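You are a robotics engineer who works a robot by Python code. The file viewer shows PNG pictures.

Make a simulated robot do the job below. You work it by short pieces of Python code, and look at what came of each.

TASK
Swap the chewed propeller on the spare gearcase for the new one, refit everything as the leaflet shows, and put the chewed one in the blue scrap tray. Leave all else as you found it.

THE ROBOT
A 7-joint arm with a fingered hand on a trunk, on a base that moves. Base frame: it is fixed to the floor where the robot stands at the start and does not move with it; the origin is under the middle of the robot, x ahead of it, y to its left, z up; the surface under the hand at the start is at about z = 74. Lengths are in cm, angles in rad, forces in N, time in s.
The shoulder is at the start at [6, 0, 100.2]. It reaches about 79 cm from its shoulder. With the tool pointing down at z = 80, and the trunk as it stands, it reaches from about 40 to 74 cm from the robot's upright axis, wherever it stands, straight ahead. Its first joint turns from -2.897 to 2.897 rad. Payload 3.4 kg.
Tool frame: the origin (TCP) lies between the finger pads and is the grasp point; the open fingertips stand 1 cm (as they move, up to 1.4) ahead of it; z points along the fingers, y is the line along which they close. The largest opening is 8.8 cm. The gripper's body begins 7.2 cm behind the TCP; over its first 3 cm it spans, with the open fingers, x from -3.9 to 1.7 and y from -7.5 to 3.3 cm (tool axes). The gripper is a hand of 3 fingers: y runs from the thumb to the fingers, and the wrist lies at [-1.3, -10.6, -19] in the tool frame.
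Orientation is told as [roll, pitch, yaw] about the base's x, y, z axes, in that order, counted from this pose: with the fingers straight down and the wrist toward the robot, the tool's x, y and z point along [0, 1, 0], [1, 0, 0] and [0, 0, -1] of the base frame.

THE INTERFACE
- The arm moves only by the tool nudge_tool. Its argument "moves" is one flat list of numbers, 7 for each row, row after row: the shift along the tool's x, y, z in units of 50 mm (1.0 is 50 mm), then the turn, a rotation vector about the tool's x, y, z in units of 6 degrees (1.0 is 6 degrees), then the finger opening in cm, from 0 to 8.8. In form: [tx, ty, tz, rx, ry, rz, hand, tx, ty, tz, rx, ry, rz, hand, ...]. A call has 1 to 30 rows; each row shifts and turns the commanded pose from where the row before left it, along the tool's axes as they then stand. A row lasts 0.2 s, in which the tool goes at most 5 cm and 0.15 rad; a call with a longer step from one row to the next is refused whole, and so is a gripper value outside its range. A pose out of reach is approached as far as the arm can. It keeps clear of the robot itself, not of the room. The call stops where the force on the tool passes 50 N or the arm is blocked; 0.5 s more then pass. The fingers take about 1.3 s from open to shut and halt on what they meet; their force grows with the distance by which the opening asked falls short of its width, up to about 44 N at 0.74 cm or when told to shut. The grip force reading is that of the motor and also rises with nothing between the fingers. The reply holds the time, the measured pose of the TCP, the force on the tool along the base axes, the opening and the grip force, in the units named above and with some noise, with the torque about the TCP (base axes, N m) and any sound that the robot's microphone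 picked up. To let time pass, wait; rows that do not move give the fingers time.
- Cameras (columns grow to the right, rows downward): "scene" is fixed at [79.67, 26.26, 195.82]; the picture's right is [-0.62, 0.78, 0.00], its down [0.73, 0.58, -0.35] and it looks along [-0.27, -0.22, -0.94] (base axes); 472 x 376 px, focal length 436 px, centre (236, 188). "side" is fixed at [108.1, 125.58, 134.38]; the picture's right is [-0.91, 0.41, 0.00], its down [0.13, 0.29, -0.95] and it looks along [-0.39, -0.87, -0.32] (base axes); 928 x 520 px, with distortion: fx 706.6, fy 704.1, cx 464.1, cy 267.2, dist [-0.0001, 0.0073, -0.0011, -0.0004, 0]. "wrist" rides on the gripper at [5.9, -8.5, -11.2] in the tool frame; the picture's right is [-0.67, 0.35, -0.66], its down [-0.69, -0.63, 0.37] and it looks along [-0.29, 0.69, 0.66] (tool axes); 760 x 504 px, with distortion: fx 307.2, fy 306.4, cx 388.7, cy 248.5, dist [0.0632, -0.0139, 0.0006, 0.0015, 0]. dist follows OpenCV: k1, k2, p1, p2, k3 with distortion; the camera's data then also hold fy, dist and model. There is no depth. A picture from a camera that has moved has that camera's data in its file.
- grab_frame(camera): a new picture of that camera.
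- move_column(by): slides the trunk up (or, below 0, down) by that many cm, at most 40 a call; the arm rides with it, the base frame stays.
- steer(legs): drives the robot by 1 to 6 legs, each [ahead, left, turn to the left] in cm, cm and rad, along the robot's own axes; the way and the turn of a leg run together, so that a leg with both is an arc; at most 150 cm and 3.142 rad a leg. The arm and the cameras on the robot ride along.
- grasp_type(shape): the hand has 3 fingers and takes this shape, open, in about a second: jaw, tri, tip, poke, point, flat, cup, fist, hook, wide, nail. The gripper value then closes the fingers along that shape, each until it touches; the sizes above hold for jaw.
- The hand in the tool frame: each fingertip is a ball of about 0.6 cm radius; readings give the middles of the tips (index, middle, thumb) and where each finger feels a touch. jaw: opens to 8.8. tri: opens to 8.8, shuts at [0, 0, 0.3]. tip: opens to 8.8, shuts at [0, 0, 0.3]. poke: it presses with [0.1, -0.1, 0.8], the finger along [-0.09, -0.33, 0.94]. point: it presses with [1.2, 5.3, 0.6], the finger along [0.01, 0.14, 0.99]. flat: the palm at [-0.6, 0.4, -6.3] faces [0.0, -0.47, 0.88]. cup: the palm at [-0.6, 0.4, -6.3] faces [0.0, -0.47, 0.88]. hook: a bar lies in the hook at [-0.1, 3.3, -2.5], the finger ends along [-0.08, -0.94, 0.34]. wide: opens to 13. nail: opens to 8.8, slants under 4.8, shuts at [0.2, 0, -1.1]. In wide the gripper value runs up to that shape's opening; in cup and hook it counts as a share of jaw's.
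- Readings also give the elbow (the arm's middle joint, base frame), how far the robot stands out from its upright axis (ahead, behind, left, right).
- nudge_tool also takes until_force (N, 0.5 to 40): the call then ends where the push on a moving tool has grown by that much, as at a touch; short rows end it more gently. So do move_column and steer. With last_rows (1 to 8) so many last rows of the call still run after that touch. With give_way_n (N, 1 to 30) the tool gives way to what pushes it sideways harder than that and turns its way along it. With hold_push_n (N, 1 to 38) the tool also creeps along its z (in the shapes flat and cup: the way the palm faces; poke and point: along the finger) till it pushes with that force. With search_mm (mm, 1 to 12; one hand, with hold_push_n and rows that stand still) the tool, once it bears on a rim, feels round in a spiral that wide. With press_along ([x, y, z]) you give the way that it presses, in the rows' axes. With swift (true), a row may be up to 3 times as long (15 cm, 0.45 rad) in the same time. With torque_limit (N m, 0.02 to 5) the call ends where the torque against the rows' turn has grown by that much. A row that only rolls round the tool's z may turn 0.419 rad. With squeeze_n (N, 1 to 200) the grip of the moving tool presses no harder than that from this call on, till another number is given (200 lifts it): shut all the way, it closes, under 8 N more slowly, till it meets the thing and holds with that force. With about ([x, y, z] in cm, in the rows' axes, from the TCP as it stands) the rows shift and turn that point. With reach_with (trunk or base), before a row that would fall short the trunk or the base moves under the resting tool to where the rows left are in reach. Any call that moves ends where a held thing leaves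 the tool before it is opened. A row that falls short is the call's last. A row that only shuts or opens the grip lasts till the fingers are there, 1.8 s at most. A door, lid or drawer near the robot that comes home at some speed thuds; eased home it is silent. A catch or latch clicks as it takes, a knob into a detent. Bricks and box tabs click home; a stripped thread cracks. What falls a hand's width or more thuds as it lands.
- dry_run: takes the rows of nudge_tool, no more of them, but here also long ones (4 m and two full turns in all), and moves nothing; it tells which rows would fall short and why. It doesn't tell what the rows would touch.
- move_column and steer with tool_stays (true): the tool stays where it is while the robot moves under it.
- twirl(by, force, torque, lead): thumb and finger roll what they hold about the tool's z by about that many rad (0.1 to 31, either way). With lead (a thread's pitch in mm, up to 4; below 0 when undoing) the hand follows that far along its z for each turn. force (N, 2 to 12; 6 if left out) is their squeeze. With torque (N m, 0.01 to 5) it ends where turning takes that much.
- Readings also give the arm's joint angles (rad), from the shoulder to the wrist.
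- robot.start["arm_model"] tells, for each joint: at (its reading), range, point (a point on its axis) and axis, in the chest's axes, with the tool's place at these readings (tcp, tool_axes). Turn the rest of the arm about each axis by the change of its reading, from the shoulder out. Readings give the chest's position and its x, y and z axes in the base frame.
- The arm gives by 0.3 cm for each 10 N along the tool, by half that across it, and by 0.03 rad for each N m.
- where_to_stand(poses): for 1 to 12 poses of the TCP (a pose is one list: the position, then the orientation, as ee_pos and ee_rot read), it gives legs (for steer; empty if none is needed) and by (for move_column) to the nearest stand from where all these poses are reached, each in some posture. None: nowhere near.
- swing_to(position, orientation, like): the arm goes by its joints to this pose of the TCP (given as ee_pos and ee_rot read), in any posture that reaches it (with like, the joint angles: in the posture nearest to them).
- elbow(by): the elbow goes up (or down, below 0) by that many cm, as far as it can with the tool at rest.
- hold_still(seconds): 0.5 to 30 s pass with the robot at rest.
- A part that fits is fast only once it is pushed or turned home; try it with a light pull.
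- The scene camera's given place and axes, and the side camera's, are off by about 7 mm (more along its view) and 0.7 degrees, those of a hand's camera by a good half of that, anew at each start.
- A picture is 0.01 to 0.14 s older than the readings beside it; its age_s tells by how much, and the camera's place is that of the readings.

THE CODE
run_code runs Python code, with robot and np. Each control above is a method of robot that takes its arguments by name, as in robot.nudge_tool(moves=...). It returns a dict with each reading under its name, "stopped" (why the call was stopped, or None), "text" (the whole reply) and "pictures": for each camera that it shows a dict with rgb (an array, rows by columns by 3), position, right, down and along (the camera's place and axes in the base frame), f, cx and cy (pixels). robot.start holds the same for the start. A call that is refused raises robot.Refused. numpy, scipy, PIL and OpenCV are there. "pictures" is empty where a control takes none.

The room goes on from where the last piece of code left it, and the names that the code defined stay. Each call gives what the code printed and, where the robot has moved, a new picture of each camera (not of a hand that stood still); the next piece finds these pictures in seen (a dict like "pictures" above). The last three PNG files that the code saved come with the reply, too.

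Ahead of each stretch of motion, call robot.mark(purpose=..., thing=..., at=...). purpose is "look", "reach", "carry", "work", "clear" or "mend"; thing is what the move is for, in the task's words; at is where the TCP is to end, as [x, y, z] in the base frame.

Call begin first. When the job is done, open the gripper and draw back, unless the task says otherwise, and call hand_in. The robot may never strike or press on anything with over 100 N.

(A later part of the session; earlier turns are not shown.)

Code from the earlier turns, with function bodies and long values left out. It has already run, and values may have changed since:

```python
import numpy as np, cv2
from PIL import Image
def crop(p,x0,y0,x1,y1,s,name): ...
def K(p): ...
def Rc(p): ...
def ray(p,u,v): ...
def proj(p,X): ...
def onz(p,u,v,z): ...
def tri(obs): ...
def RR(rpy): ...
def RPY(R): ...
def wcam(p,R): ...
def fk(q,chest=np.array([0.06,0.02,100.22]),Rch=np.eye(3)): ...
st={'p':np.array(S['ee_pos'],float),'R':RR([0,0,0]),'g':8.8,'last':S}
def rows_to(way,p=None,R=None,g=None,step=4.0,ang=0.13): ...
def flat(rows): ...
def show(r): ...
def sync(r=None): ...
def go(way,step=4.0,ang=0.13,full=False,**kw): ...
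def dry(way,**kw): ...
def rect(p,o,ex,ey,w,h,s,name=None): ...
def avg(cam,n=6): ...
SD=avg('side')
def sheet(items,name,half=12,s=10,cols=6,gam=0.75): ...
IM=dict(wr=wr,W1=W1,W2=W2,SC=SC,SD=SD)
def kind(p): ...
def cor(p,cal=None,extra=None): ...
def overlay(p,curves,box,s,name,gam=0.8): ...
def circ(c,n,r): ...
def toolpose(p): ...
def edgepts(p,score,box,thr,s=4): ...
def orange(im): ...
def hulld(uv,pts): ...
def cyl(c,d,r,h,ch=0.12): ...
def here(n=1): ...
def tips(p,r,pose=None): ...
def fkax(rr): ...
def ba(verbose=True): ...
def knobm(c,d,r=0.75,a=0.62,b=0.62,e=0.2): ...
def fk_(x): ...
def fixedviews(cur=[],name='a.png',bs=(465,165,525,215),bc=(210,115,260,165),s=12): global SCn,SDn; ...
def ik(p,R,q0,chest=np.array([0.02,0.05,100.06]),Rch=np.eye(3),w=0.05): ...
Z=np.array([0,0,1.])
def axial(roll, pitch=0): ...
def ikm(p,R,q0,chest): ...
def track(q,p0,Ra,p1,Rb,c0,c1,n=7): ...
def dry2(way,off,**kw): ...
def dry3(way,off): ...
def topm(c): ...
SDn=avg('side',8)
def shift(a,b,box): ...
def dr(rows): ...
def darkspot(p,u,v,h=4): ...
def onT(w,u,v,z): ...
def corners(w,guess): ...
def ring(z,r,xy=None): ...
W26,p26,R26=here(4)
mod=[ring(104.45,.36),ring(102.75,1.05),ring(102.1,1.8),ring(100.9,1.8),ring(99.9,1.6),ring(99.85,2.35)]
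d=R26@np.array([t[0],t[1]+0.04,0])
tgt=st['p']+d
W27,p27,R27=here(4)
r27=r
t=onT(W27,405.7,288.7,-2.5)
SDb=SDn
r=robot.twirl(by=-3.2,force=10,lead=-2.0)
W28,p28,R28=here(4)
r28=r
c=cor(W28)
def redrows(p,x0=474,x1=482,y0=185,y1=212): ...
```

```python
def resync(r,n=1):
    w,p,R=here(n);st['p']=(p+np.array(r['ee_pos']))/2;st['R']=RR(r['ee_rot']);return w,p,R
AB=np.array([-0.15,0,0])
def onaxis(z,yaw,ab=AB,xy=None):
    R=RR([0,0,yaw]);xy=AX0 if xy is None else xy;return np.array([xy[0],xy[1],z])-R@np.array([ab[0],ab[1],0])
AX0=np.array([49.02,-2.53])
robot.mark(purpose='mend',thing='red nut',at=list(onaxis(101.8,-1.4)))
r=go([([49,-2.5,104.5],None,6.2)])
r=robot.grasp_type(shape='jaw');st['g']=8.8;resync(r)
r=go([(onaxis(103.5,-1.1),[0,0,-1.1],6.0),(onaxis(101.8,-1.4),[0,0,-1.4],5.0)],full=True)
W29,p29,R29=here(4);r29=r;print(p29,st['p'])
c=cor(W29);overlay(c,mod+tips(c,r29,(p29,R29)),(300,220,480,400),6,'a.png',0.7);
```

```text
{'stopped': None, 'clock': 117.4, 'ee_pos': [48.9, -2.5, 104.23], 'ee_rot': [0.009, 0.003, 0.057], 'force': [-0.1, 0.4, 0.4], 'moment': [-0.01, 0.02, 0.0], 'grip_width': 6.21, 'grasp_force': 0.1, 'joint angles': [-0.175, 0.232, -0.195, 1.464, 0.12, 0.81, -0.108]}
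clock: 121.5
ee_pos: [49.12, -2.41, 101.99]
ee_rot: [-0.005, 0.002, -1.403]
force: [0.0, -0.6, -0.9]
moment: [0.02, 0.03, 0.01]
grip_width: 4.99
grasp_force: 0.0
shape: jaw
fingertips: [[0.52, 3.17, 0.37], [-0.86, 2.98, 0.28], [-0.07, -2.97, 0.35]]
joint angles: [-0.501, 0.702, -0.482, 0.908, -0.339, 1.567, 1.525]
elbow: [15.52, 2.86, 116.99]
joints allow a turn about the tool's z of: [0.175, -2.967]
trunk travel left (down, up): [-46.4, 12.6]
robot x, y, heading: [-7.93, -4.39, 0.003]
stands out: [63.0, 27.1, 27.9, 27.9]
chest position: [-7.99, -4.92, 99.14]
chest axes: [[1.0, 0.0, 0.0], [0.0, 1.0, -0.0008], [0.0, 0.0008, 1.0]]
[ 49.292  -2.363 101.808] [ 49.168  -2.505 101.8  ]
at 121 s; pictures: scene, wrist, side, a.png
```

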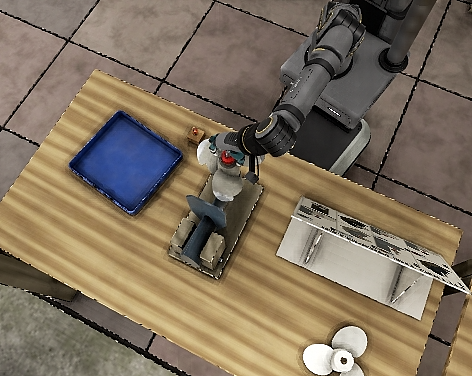

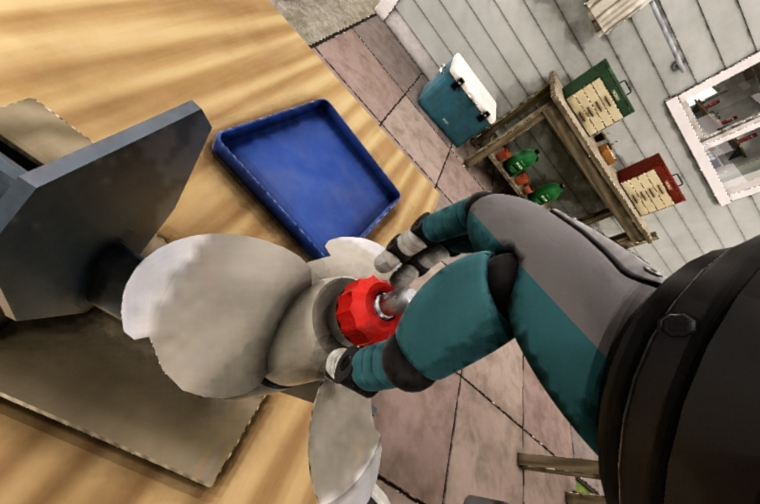

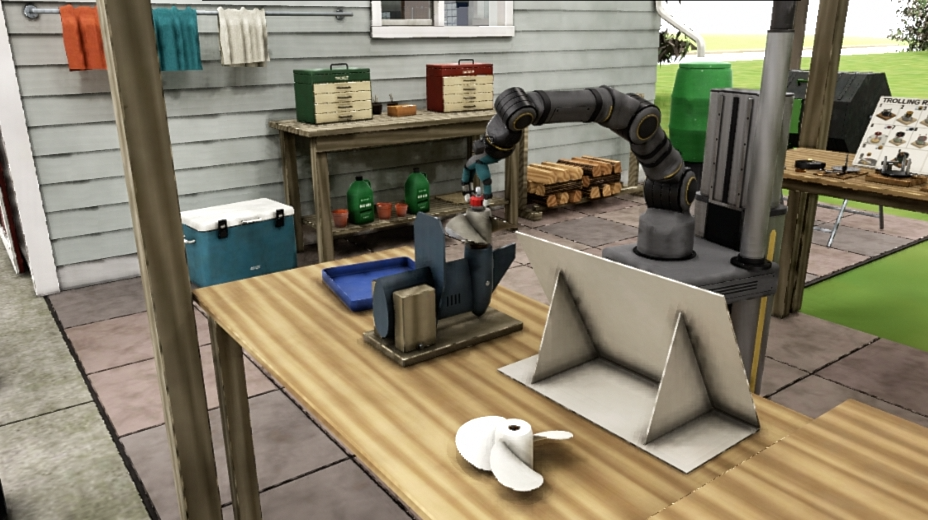

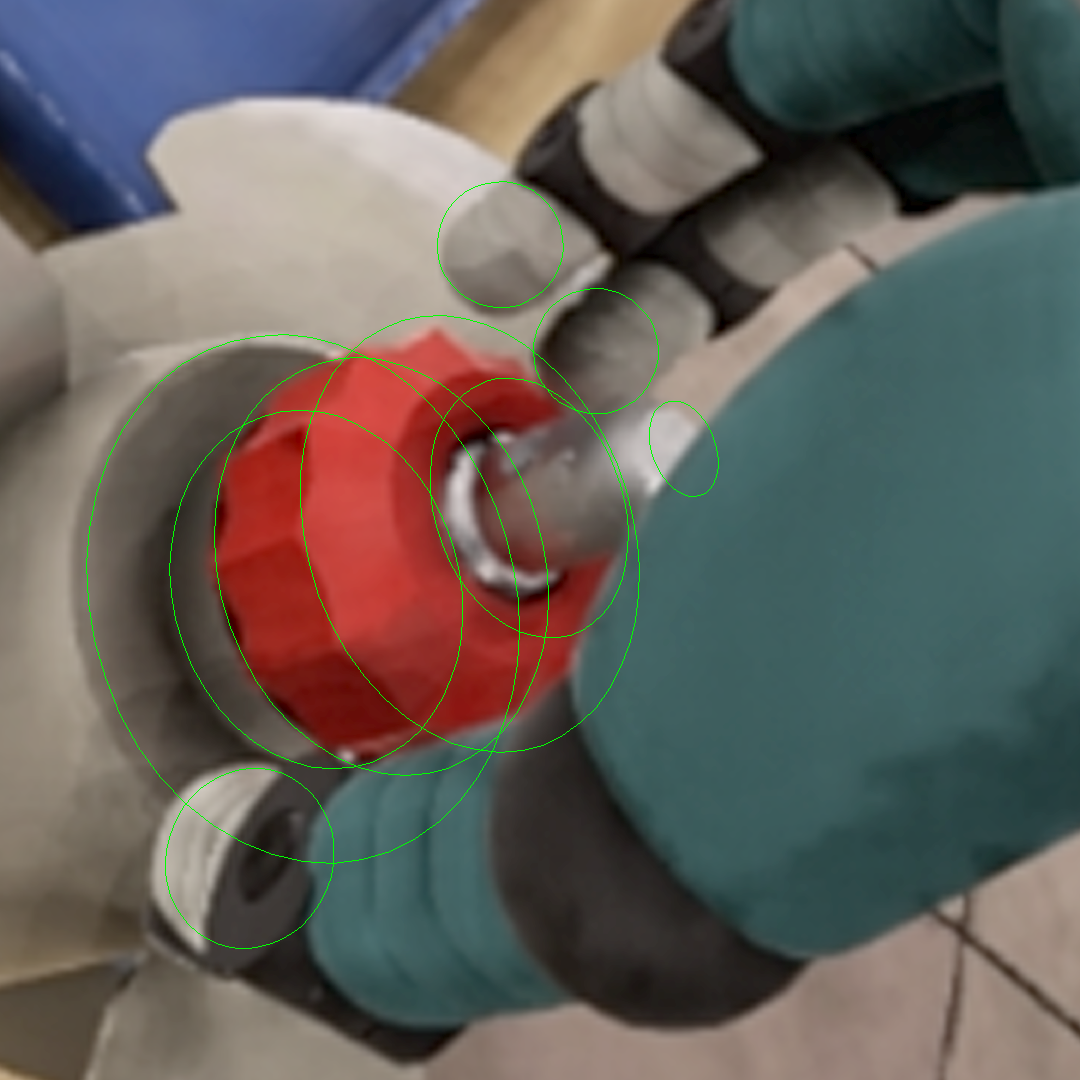

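```python
def arc(y0,y1,z0,z1,g,da=0.14):
    n=int(np.ceil(abs(y1-y0)/da));return [(onaxis(z0+(z1-z0)*t,y0+(y1-y0)*t),[0,0,y0+(y1-y0)*t],g) for t in np.arange(1,n+1)/n]
robot.mark(purpose='work',thing='red nut',at=list(onaxis(101.9,1.45)))
r=go([(None,None,0.0)],squeeze_n=22,full=True)
r=go(arc(-1.4,1.45,101.8,101.9,0.0),ang=0.149,torque_limit=0.9,full=True)
W30,p30,R30=here(4);r30=r;print(p30,st['p'])
c=cor(W30);overlay(c,mod+tips(c,r30,(p30,R30)),(300,220,480,400),6,'a.png',0.7);fixedviews(bs=(445,165,505,225),bc=(200,125,260,185),name='b.png')
```

```text
clock: 123.6
ee_pos: [49.19, -2.44, 101.92]
ee_rot: [-0.005, 0.0, -1.404]
force: [1.5, -2.1, 0.4]
mean force: [0.73, -1.12, 0.14]
moment: [-0.02, 0.0, -0.07]
grip_width: 2.24
grasp_force: 16.2
shape: jaw
fingertips: [[0.68, 1.76, 0.39], [-1.02, 1.86, 0.35], [0.19, -1.87, 0.17]]
touch: [[0.49, 1.33, 0.4], [-0.89, 1.35, 0.33], [-0.01, -1.64, 0.24]]
joint angles: [-0.501, 0.703, -0.482, 0.904, -0.34, 1.567, 1.524]
elbow: [15.52, 2.86, 116.99]
joints allow a turn about the tool's z of: [0.175, -2.967]
trunk travel left (down, up): [-46.4, 12.6]
robot x, y, heading: [-7.93, -4.4, 0.003]
stands out: [63.1, 27.1, 27.9, 27.9]
chest position: [-7.98, -4.94, 99.13]
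chest axes: [[1.0, -0.0001, -0.0001], [0.0001, 1.0, -0.0005], [0.0001, 0.0005, 1.0]]
clock: 128.5
ee_pos: [48.78, -2.46, 101.88]
ee_rot: [-0.002, -0.002, 1.448]
force: [-6.5, 0.4, 1.1]
moment: [-0.04, -0.02, -0.06]
grip_width: 2.08
grasp_force: 21.6
shape: jaw
fingertips: [[0.66, 1.63, 0.36], [-0.89, 1.67, 0.36], [0.22, -1.84, 0.19]]
touch: [[0.6, 1.26, 0.36], [-0.69, 1.37, 0.31], [0.1, -1.59, 0.18]]
joint angles: [0.232, 0.775, 0.175, 0.733, 0.529, 1.621, -1.524]
elbow: [18.08, -9.21, 115.55]
joints allow a turn about the tool's z of: [3.142, 0.0]
trunk travel left (down, up): [-46.4, 12.6]
robot x, y, heading: [-7.93, -4.39, 0.003]
stands out: [60.9, 27.1, 27.9, 27.9]
chest position: [-8.05, -4.94, 99.14]
chest axes: [[1.0, 0.0, 0.0006], [0.0, 1.0, -0.0005], [-0.0006, 0.0005, 1.0]]
[ 48.813  -2.515 101.906] [ 48.871  -2.512 101.9  ]
at 128 s; pictures: scene, wrist, side, a.png, b.png
```

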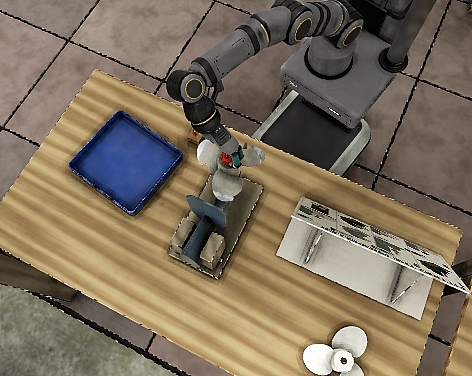

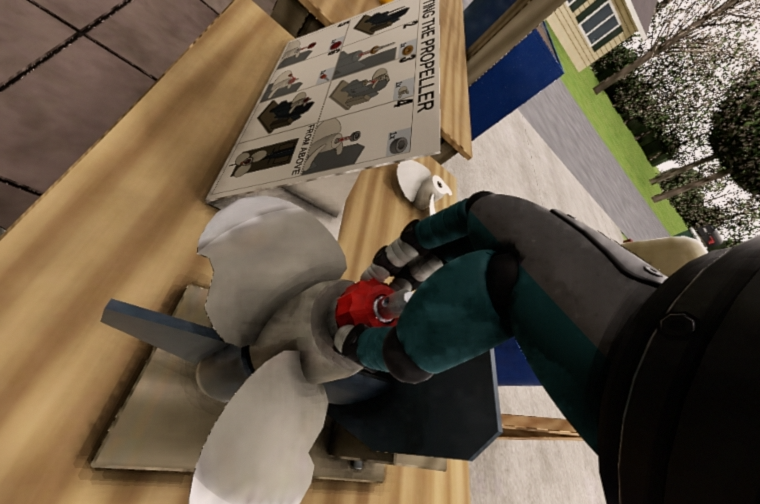

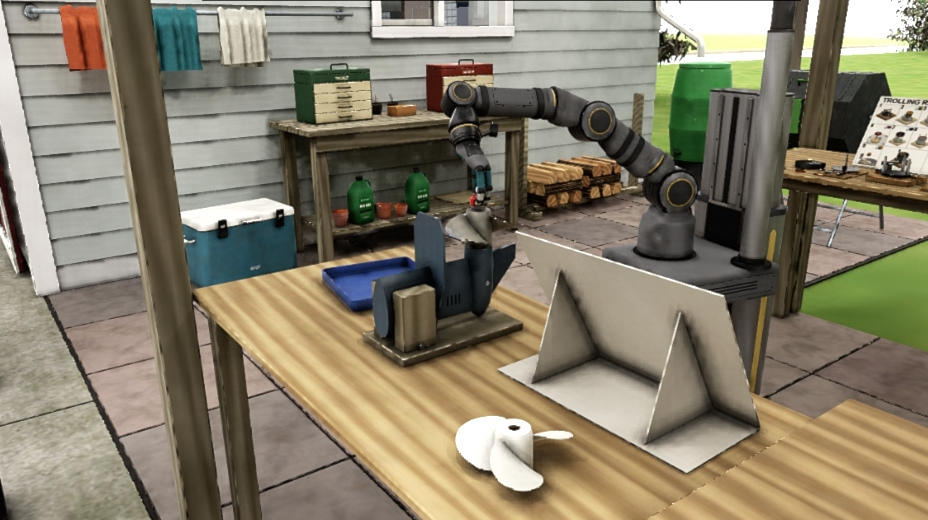

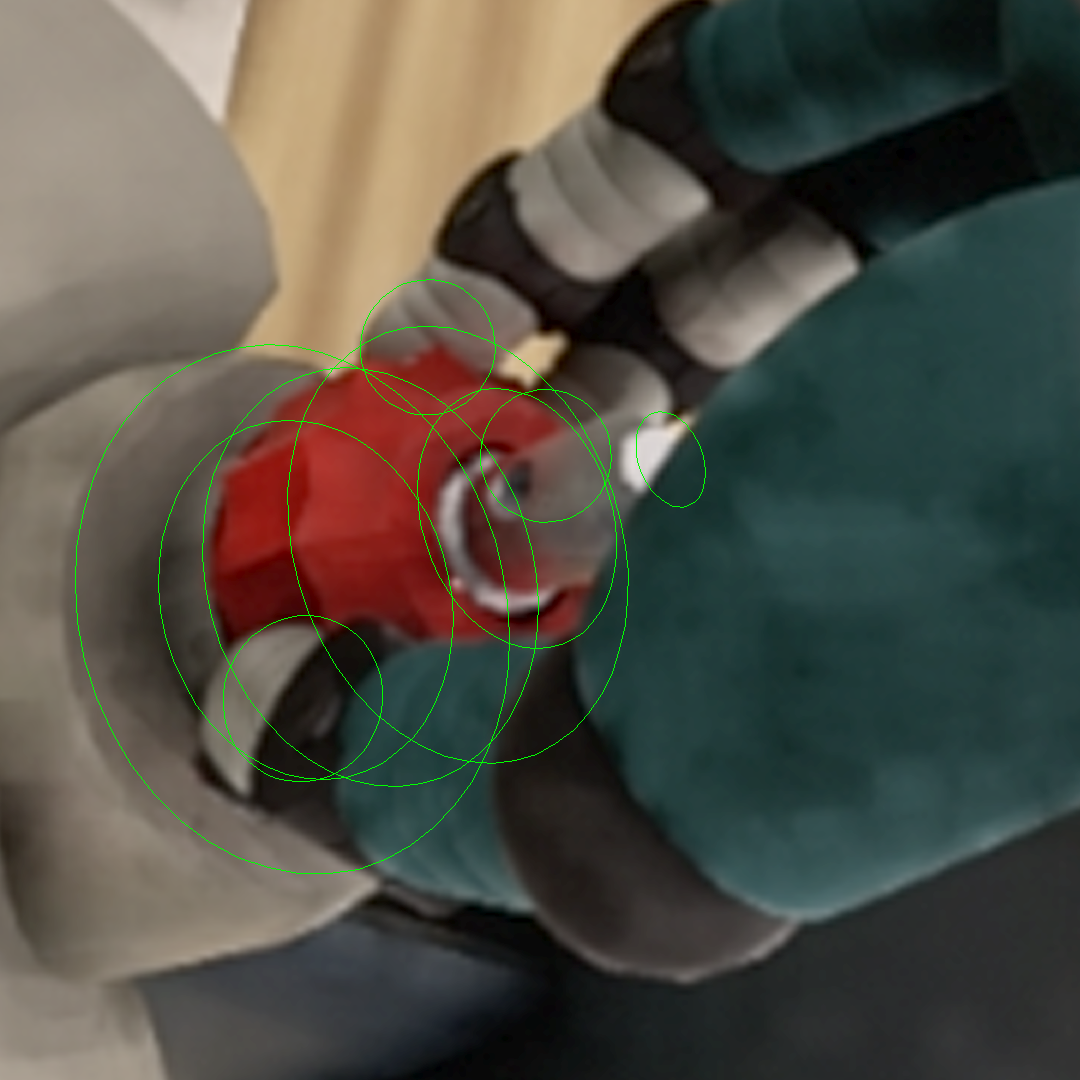

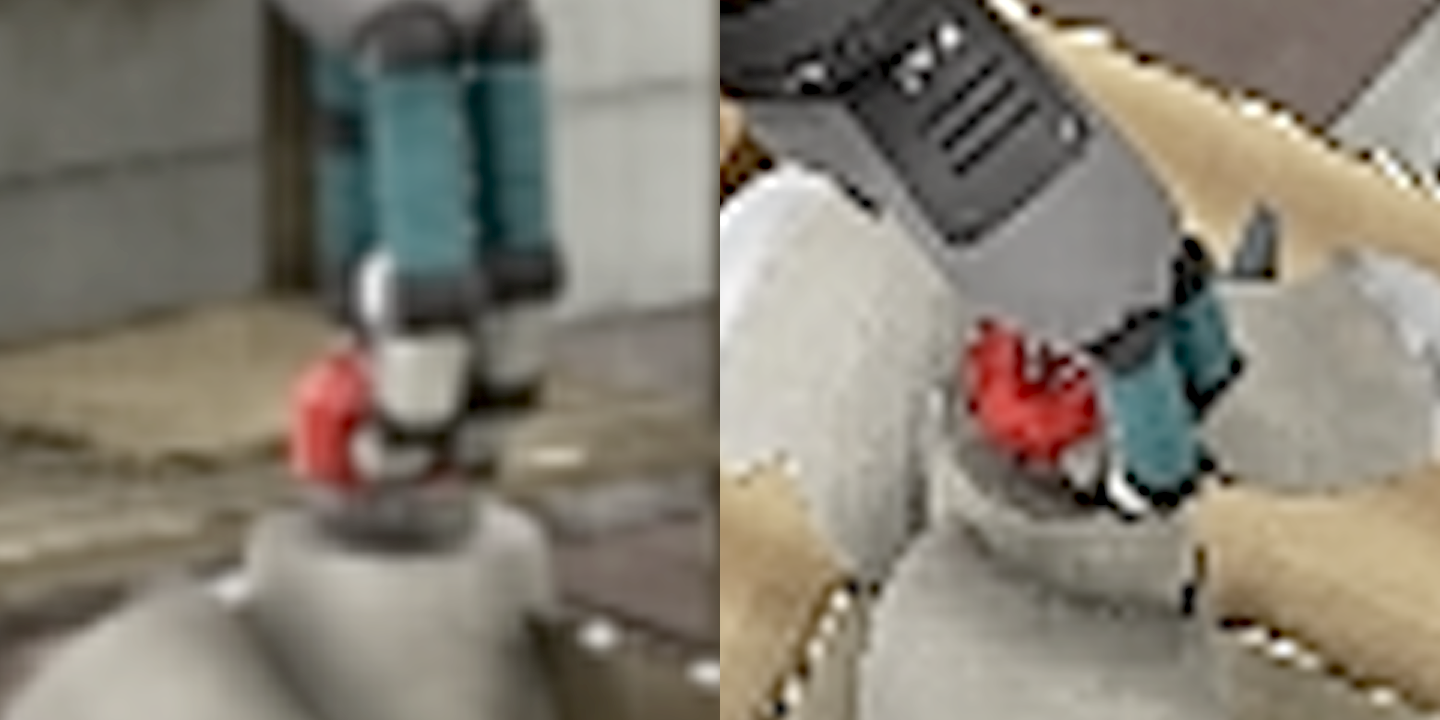

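```python
AB=np.array([-0.22,0,0]);AX0=np.array([48.97,-2.55])
def rewind(y1,z,g=4.6,pre=None):
    # open, then roll back about the nut's axis in long rows
    y0=RPY(st['R'])[2];n=int(np.ceil(abs(y1-y0)/0.41));da=(y1-y0)/n
    rows,p,R,_=rows_to([(onaxis(z,y0),[0,0,y0],g)]);rows=[[0,0,0,0,0,0,g]]+rows
    rows+=[[0,0,0,0,0,-da/np.radians(6),g]]*n
    r2_,p,R,_=rows_to([(onaxis(z,y1),[0,0,y1],g)],p=p,R=RR([0,0,y1]),g=g);rows+=r2_
    r=robot.nudge_tool(moves=flat(rows));st.update(p=p,R=R,g=g,last=r);show(r)
    if r['stopped']: sync(r)
    return r
r=rewind(-1.4,101.95)
W31,p31,R31=here(4);r31=r;print(p31,st['p'])
a=overlay(cor(W29),[],(315,255,425,365),6,None,0.7);b=overlay(cor(W31),[],(315,255,425,365),6,None,0.7);Image.fromarray(np.hstack([a,b])).save('a.png')
fixedviews(bs=(445,165,505,225),bc=(200,125,260,185),name='b.png')
```

```text
{'stopped': None, 'clock': 132.5, 'ee_pos': [49.05, -2.38, 101.94], 'ee_rot': [-0.001, 0.005, -1.4], 'force': [-0.6, 0.3, -0.1], 'moment': [0.01, 0.01, -0.01], 'grip_width': 4.59, 'grasp_force': 0.0, 'joint angles': [-0.503, 0.689, -0.478, 0.925, -0.344, 1.555, 1.531]}
[ 49.088  -2.472 101.911] [ 49.118  -2.525 101.95 ]
at 133 s; pictures: scene, wrist, side, a.png, b.png
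```

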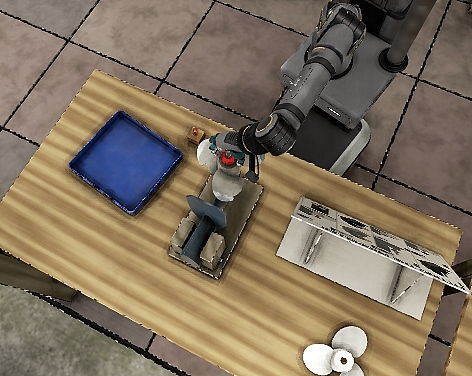

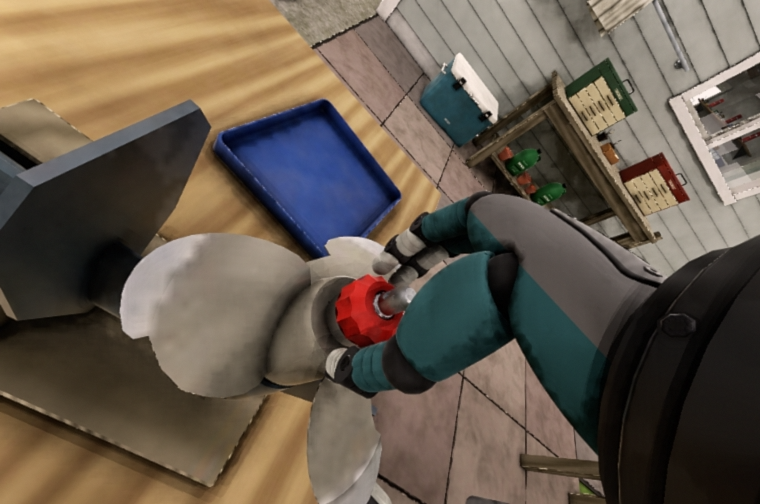

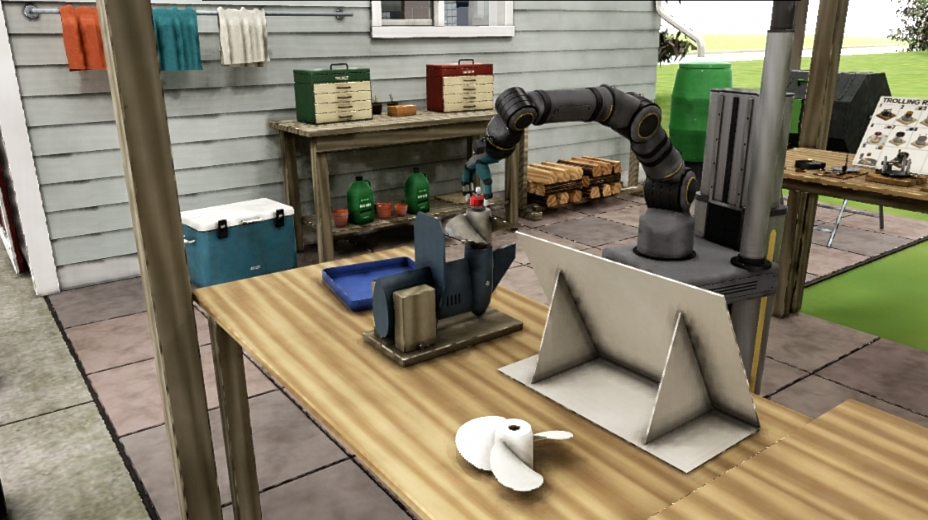

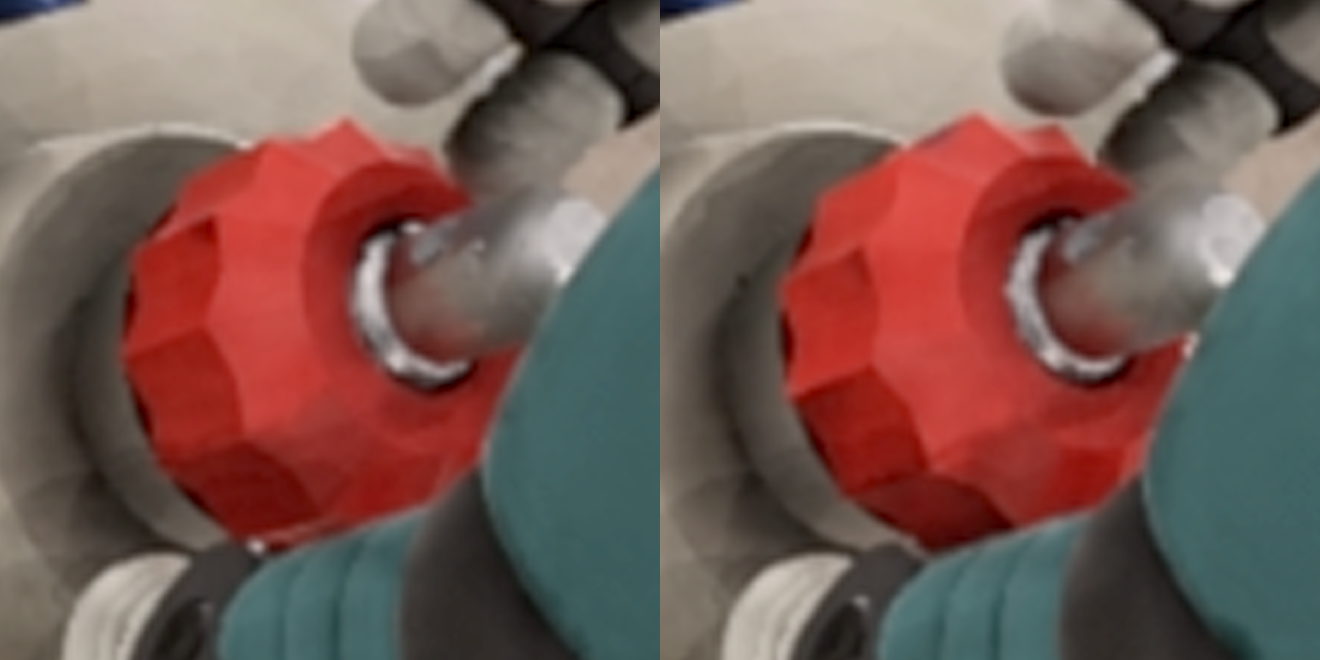

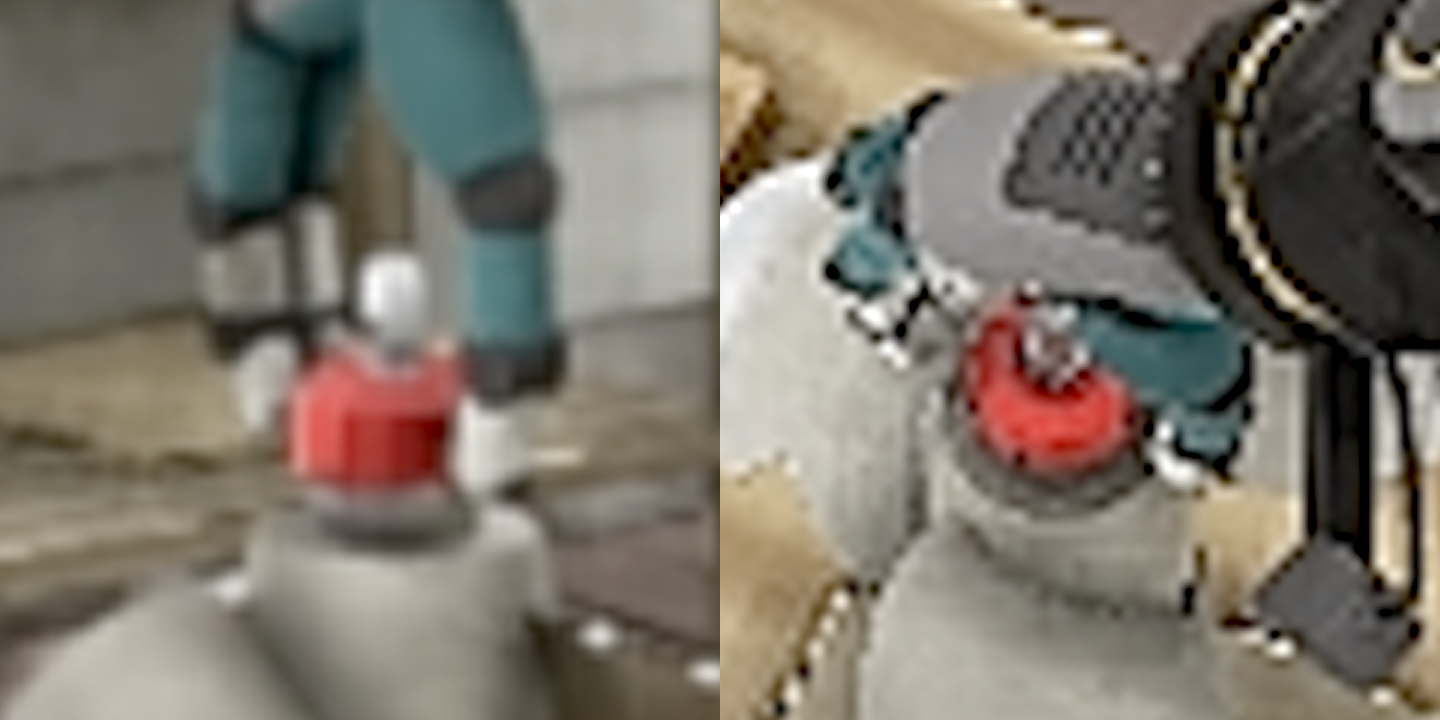

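```python
zN=101.9;nstroke=1
def undo():
    global zN,nstroke
    r=go([(None,None,0.0)],squeeze_n=22)
    r=go(arc(-1.4,1.45,zN,zN+0.32,0.0)+[(None,None,0.0)]*3,ang=0.149,torque_limit=0.9)
    nstroke+=1;zN+=0.07;print('stroke',nstroke,'mean',r.get('mean force'),r.get('heard'),r.get('touch'))
    return r
for i in range(3):
    r=undo()
    if r['stopped'] or r['mean force'][2]>-1.3 or i==2: break
    rewind(-1.4,zN)
W32,p32,R32=here(4);r32=r
a=overlay(cor(W30),[],(315,255,425,365),6,None,0.7);b=overlay(cor(W32),[],(315,255,425,365),6,None,0.7);Image.fromarray(np.hstack([a,b])).save('a.png')
```

```text
{'stopped': None, 'clock': 134.2, 'ee_pos': [49.05, -2.41, 101.92], 'ee_rot': [-0.001, 0.005, -1.4], 'force': [-0.4, -2.3, 0.1], 'moment': [0.0, -0.01, -0.05], 'grip_width': 2.39, 'grasp_force': 22.3, 'joint angles': [-0.504, 0.689, -0.478, 0.927, -0.344, 1.555, 1.531]}
{'stopped': None, 'clock': 139.1, 'ee_pos': [48.97, -2.36, 102.13], 'ee_rot': [0.001, -0.006, 1.451], 'force': [3.8, -1.2, -3.3], 'moment': [-0.03, -0.03, -0.03], 'grip_width': 2.25, 'grasp_force': 21.5, 'joint angles': [0.23, 0.784, 0.169, 0.712, 0.534, 1.634, -1.524]}
stroke 2 mean [2.04, -1.58, -3.68] None [[0.62, 1.57, 0.28], [-0.54, 1.57, 0.41], [0.26, -1.55, 0.24]]
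{'stopped': None, 'clock': 143.6, 'ee_pos': [49.15, -2.39, 102.07], 'ee_rot': [0.0, 0.007, -1.398], 'force': [0.7, 0.1, 0.2], 'moment': [0.0, 0.02, 0.01], 'grip_width': 4.65, 'grasp_force': 0.1, 'joint angles': [-0.499, 0.693, -0.478, 0.918, -0.339, 1.557, 1.522]}
{'stopped': None, 'clock': 145.3, 'ee_pos': [49.19, -2.39, 102.04], 'ee_rot': [0.0, 0.007, -1.396], 'force': [2.0, 0.3, 0.2], 'moment': [-0.03, 0.01, -0.05], 'grip_width': 2.17, 'grasp_force': 22.3, 'joint angles': [-0.499, 0.695, -0.478, 0.916, -0.339, 1.557, 1.52]}
{'stopped': None, 'clock': 150.3, 'ee_pos': [48.82, -2.55, 102.17], 'ee_rot': [0.001, -0.003, 1.452], 'force': [-7.8, 1.0, -6.0], 'moment': [0.01, 0.01, -0.04], 'grip_width': 2.05, 'grasp_force': 22.1, 'joint angles': [0.23, 0.777, 0.169, 0.724, 0.531, 1.632, -1.522]}
stroke 3 mean [-10.08, 0.22, -5.69] None [[0.39, 1.44, 0.3], [-0.81, 1.53, 0.27], [-0.06, -1.59, 0.34]]
{'stopped': None, 'clock': 154.9, 'ee_pos': [49.03, -2.36, 102.22], 'ee_rot': [-0.001, 0.006, -1.399], 'force': [0.3, 0.2, 0.1], 'moment': [0.01, -0.01, -0.04], 'grip_width': 4.58, 'grasp_force': 0.0, 'joint angles': [-0.499, 0.695, -0.478, 0.909, -0.34, 1.564, 1.52]}
{'stopped': None, 'clock': 156.4, 'ee_pos': [49.05, -2.35, 102.19], 'ee_rot': [-0.002, 0.004, -1.399], 'force': [-0.5, -0.6, -0.1], 'moment': [0.03, 0.03, -0.02], 'grip_width': 2.49, 'grasp_force': 15.5, 'joint angles': [-0.499, 0.696, -0.478, 0.908, -0.34, 1.566, 1.518]}
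{'stopped': None, 'clock': 161.3, 'ee_pos': [48.73, -2.45, 102.36], 'ee_rot': [0.003, -0.003, 1.452], 'force': [-4.5, -0.4, -5.2], 'moment': [0.0, 0.0, -0.04], 'grip_width': 2.27, 'grasp_force': 21.7, 'joint angles': [0.227, 0.785, 0.166, 0.703, 0.532, 1.644, -1.517]}
stroke 4 mean [-5.84, -0.59, -5.34] None [[0.57, 1.41, 0.27], [-0.8, 1.52, 0.28], [0.02, -1.65, 0.18]]
at 161 s; pictures: scene, wrist, side, a.png
```

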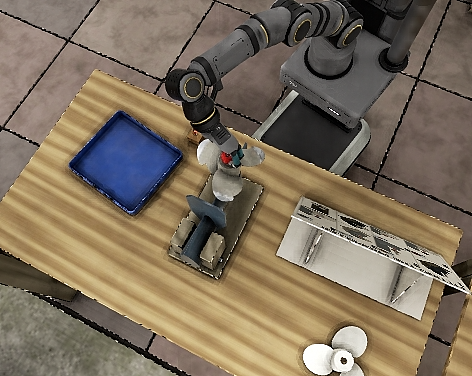

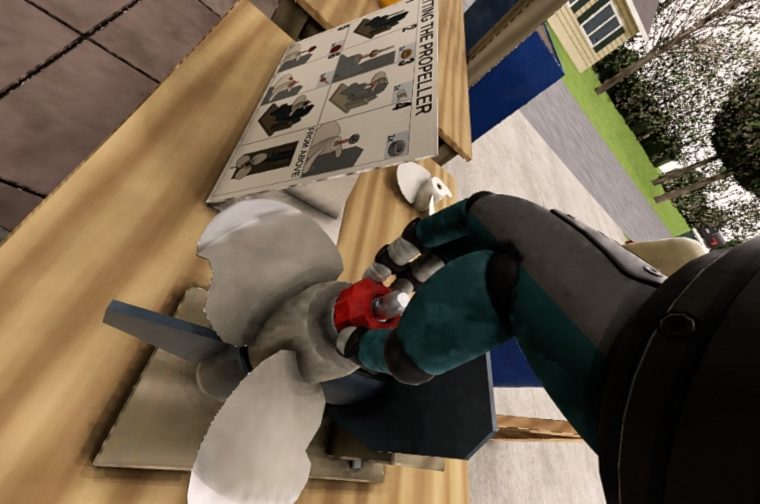

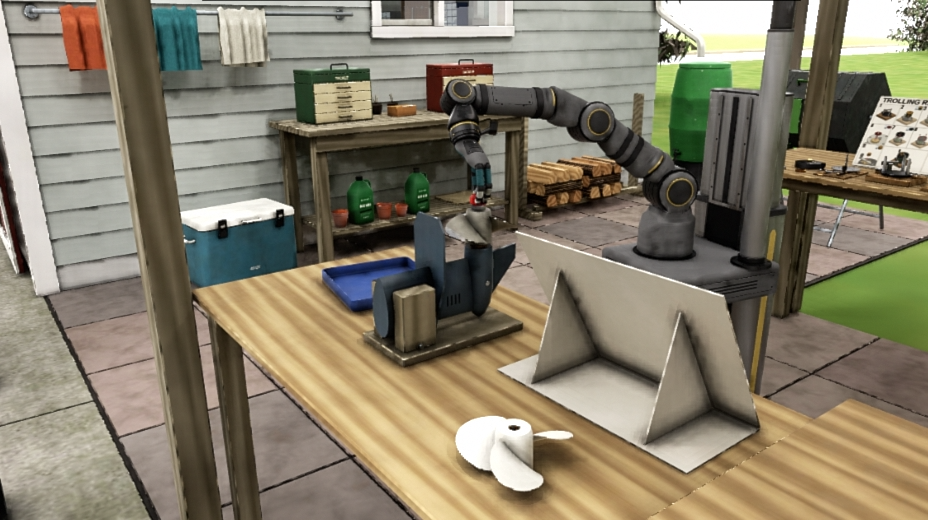

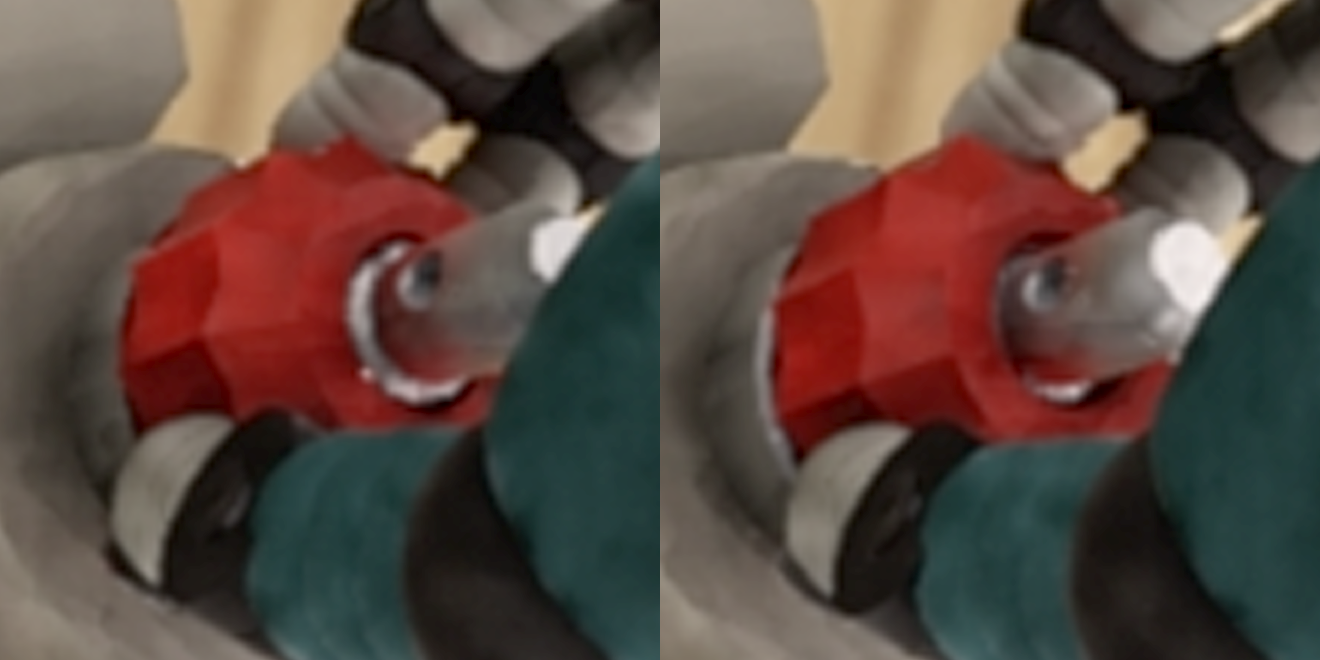

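```python
AX0=np.array([48.94,-2.55])
def undo():
    global zN,nstroke
    r=go([(None,None,0.0)],squeeze_n=14)
    r=go(arc(-1.4,1.45,zN,zN+0.33,0.0)+[(None,None,0.0)]*3,ang=0.149,torque_limit=0.9)
    nstroke+=1;zN+=0.08;print('stroke',nstroke,'mean',r.get('mean force'),r.get('heard'),r.get('touch'))
    return r
zN+=0.02
for i in range(4):
    rewind(-1.4,zN)
    r=undo()
    if r['stopped'] or r.get('heard') or r['mean force'][2]>-1.3: break
W33,p33,R33=here(4);r33=r
a=overlay(cor(W32),[],(315,255,425,365),6,None,0.7);b=overlay(cor(W33),[],(315,255,425,365),6,None,0.7);Image.fromarray(np.hstack([a,b])).save('a.png')
fixedviews(bs=(445,165,505,225),bc=(200,125,260,185),name='b.png')
```

```text
{'stopped': None, 'clock': 165.8, 'ee_pos': [49.15, -2.4, 102.49], 'ee_rot': [-0.004, 0.003, -1.399], 'force': [0.3, 0.3, 0.9], 'moment': [-0.01, -0.01, 0.0], 'grip_width': 4.62, 'grasp_force': 0.0, 'joint angles': [-0.503, 0.702, -0.487, 0.894, -0.335, 1.576, 1.513]}
{'stopped': None, 'clock': 167.7, 'ee_pos': [49.14, -2.41, 102.47], 'ee_rot': [-0.005, 0.002, -1.399], 'force': [-1.6, -1.3, 1.6], 'moment': [-0.01, -0.02, -0.03], 'grip_width': 2.76, 'grasp_force': 10.7, 'joint angles': [-0.503, 0.702, -0.487, 0.894, -0.337, 1.576, 1.513]}
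{'stopped': None, 'clock': 173.2, 'ee_pos': [48.93, -2.46, 102.63], 'ee_rot': [-0.002, -0.005, 1.456], 'force': [-1.4, -2.5, -4.4], 'moment': [0.02, -0.01, 0.01], 'grip_width': 2.47, 'grasp_force': 13.8, 'joint angles': [0.22, 0.792, 0.152, 0.681, 0.545, 1.655, -1.517]}
stroke 5 mean [0.19, -3.17, -5.0] None [[0.52, 1.54, 0.25], [-0.72, 1.49, 0.32], [0.09, -1.56, 0.3]]
{'stopped': None, 'clock': 177.3, 'ee_pos': [49.15, -2.31, 102.54], 'ee_rot': [-0.002, 0.007, -1.394], 'force': [0.3, 0.4, -1.1], 'moment': [0.0, 0.0, 0.01], 'grip_width': 4.58, 'grasp_force': 0.1, 'joint angles': [-0.508, 0.693, -0.496, 0.902, -0.328, 1.569, 1.508]}
{'stopped': None, 'clock': 179.1, 'ee_pos': [49.2, -2.35, 102.52], 'ee_rot': [-0.002, 0.007, -1.392], 'force': [0.3, -2.0, -0.4], 'moment': [-0.03, -0.01, 0.01], 'grip_width': 2.56, 'grasp_force': 12.2, 'joint angles': [-0.506, 0.695, -0.496, 0.901, -0.328, 1.569, 1.506]}
{'stopped': None, 'clock': 184.0, 'ee_pos': [48.79, -2.44, 102.83], 'ee_rot': [-0.002, -0.007, 1.455], 'force': [-5.1, -2.1, -7.0], 'moment': [0.0, -0.02, -0.05], 'grip_width': 2.29, 'grasp_force': 13.9, 'joint angles': [0.218, 0.789, 0.145, 0.682, 0.553, 1.658, -1.517]}
stroke 6 mean [-5.24, -2.15, -6.8] None [[0.44, 1.46, 0.32], [-0.76, 1.39, 0.29], [0.06, -1.58, 0.38]]
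{'stopped': None, 'clock': 189.0, 'ee_pos': [49.18, -2.23, 102.74], 'ee_rot': [-0.004, 0.003, -1.398], 'force': [0.2, 0.5, 0.0], 'moment': [-0.04, -0.01, 0.01], 'grip_width': 4.54, 'grasp_force': 0.0, 'joint angles': [-0.475, 0.693, -0.433, 0.881, -0.37, 1.59, 1.522]}
{'stopped': None, 'clock': 190.6, 'ee_pos': [49.05, -2.28, 102.78], 'ee_rot': [-0.004, 0.002, -1.396], 'force': [-0.1, -3.0, 0.1], 'moment': [-0.06, -0.01, 0.03], 'grip_width': 2.56, 'grasp_force': 14.1, 'joint angles': [-0.475, 0.693, -0.433, 0.883, -0.372, 1.588, 1.522]}
{'stopped': None, 'clock': 195.5, 'ee_pos': [48.93, -2.33, 103.01], 'ee_rot': [-0.001, -0.012, 1.457], 'force': [-2.4, -4.9, -5.1], 'moment': [-0.06, -0.02, -0.05], 'grip_width': 2.31, 'grasp_force': 14.3, 'joint angles': [0.232, 0.803, 0.19, 0.656, 0.524, 1.667, -1.499]}
stroke 7 mean [-3.03, -3.7, -5.62] None [[0.45, 1.38, 0.47], [-0.73, 1.37, 0.35], [0.1, -1.67, 0.28]]
{'stopped': None, 'clock': 199.8, 'ee_pos': [49.16, -2.18, 102.93], 'ee_rot': [0.0, 0.006, -1.391], 'force': [0.3, -0.7, 0.0], 'moment': [0.0, -0.02, -0.01], 'grip_width': 4.65, 'grasp_force': 0.1, 'joint angles': [-0.456, 0.682, -0.386, 0.883, -0.401, 1.592, 1.531]}
{'stopped': None, 'clock': 201.5, 'ee_pos': [49.17, -2.41, 102.77], 'ee_rot': [0.0, 0.006, -1.391], 'force': [1.4, -1.3, 0.2], 'moment': [0.02, 0.0, 0.03], 'grip_width': 2.69, 'grasp_force': 14.0, 'joint angles': [-0.454, 0.682, -0.386, 0.885, -0.401, 1.59, 1.531]}
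{'stopped': None, 'clock': 206.6, 'ee_pos': [48.62, -2.44, 103.18], 'ee_rot': [-0.004, -0.004, 1.457], 'force': [-7.0, -3.9, -4.5], 'moment': [0.0, 0.01, -0.05], 'grip_width': 2.24, 'grasp_force': 14.4, 'joint angles': [0.246, 0.791, 0.223, 0.672, 0.494, 1.658, -1.494]}
stroke 8 mean [-8.82, -4.17, -6.41] None [[0.34, 1.4, 0.3], [-0.8, 1.5, 0.39], [0.1, -1.44, 0.28]]
at 207 s; pictures: scene, wrist, side, a.png, b.png
```

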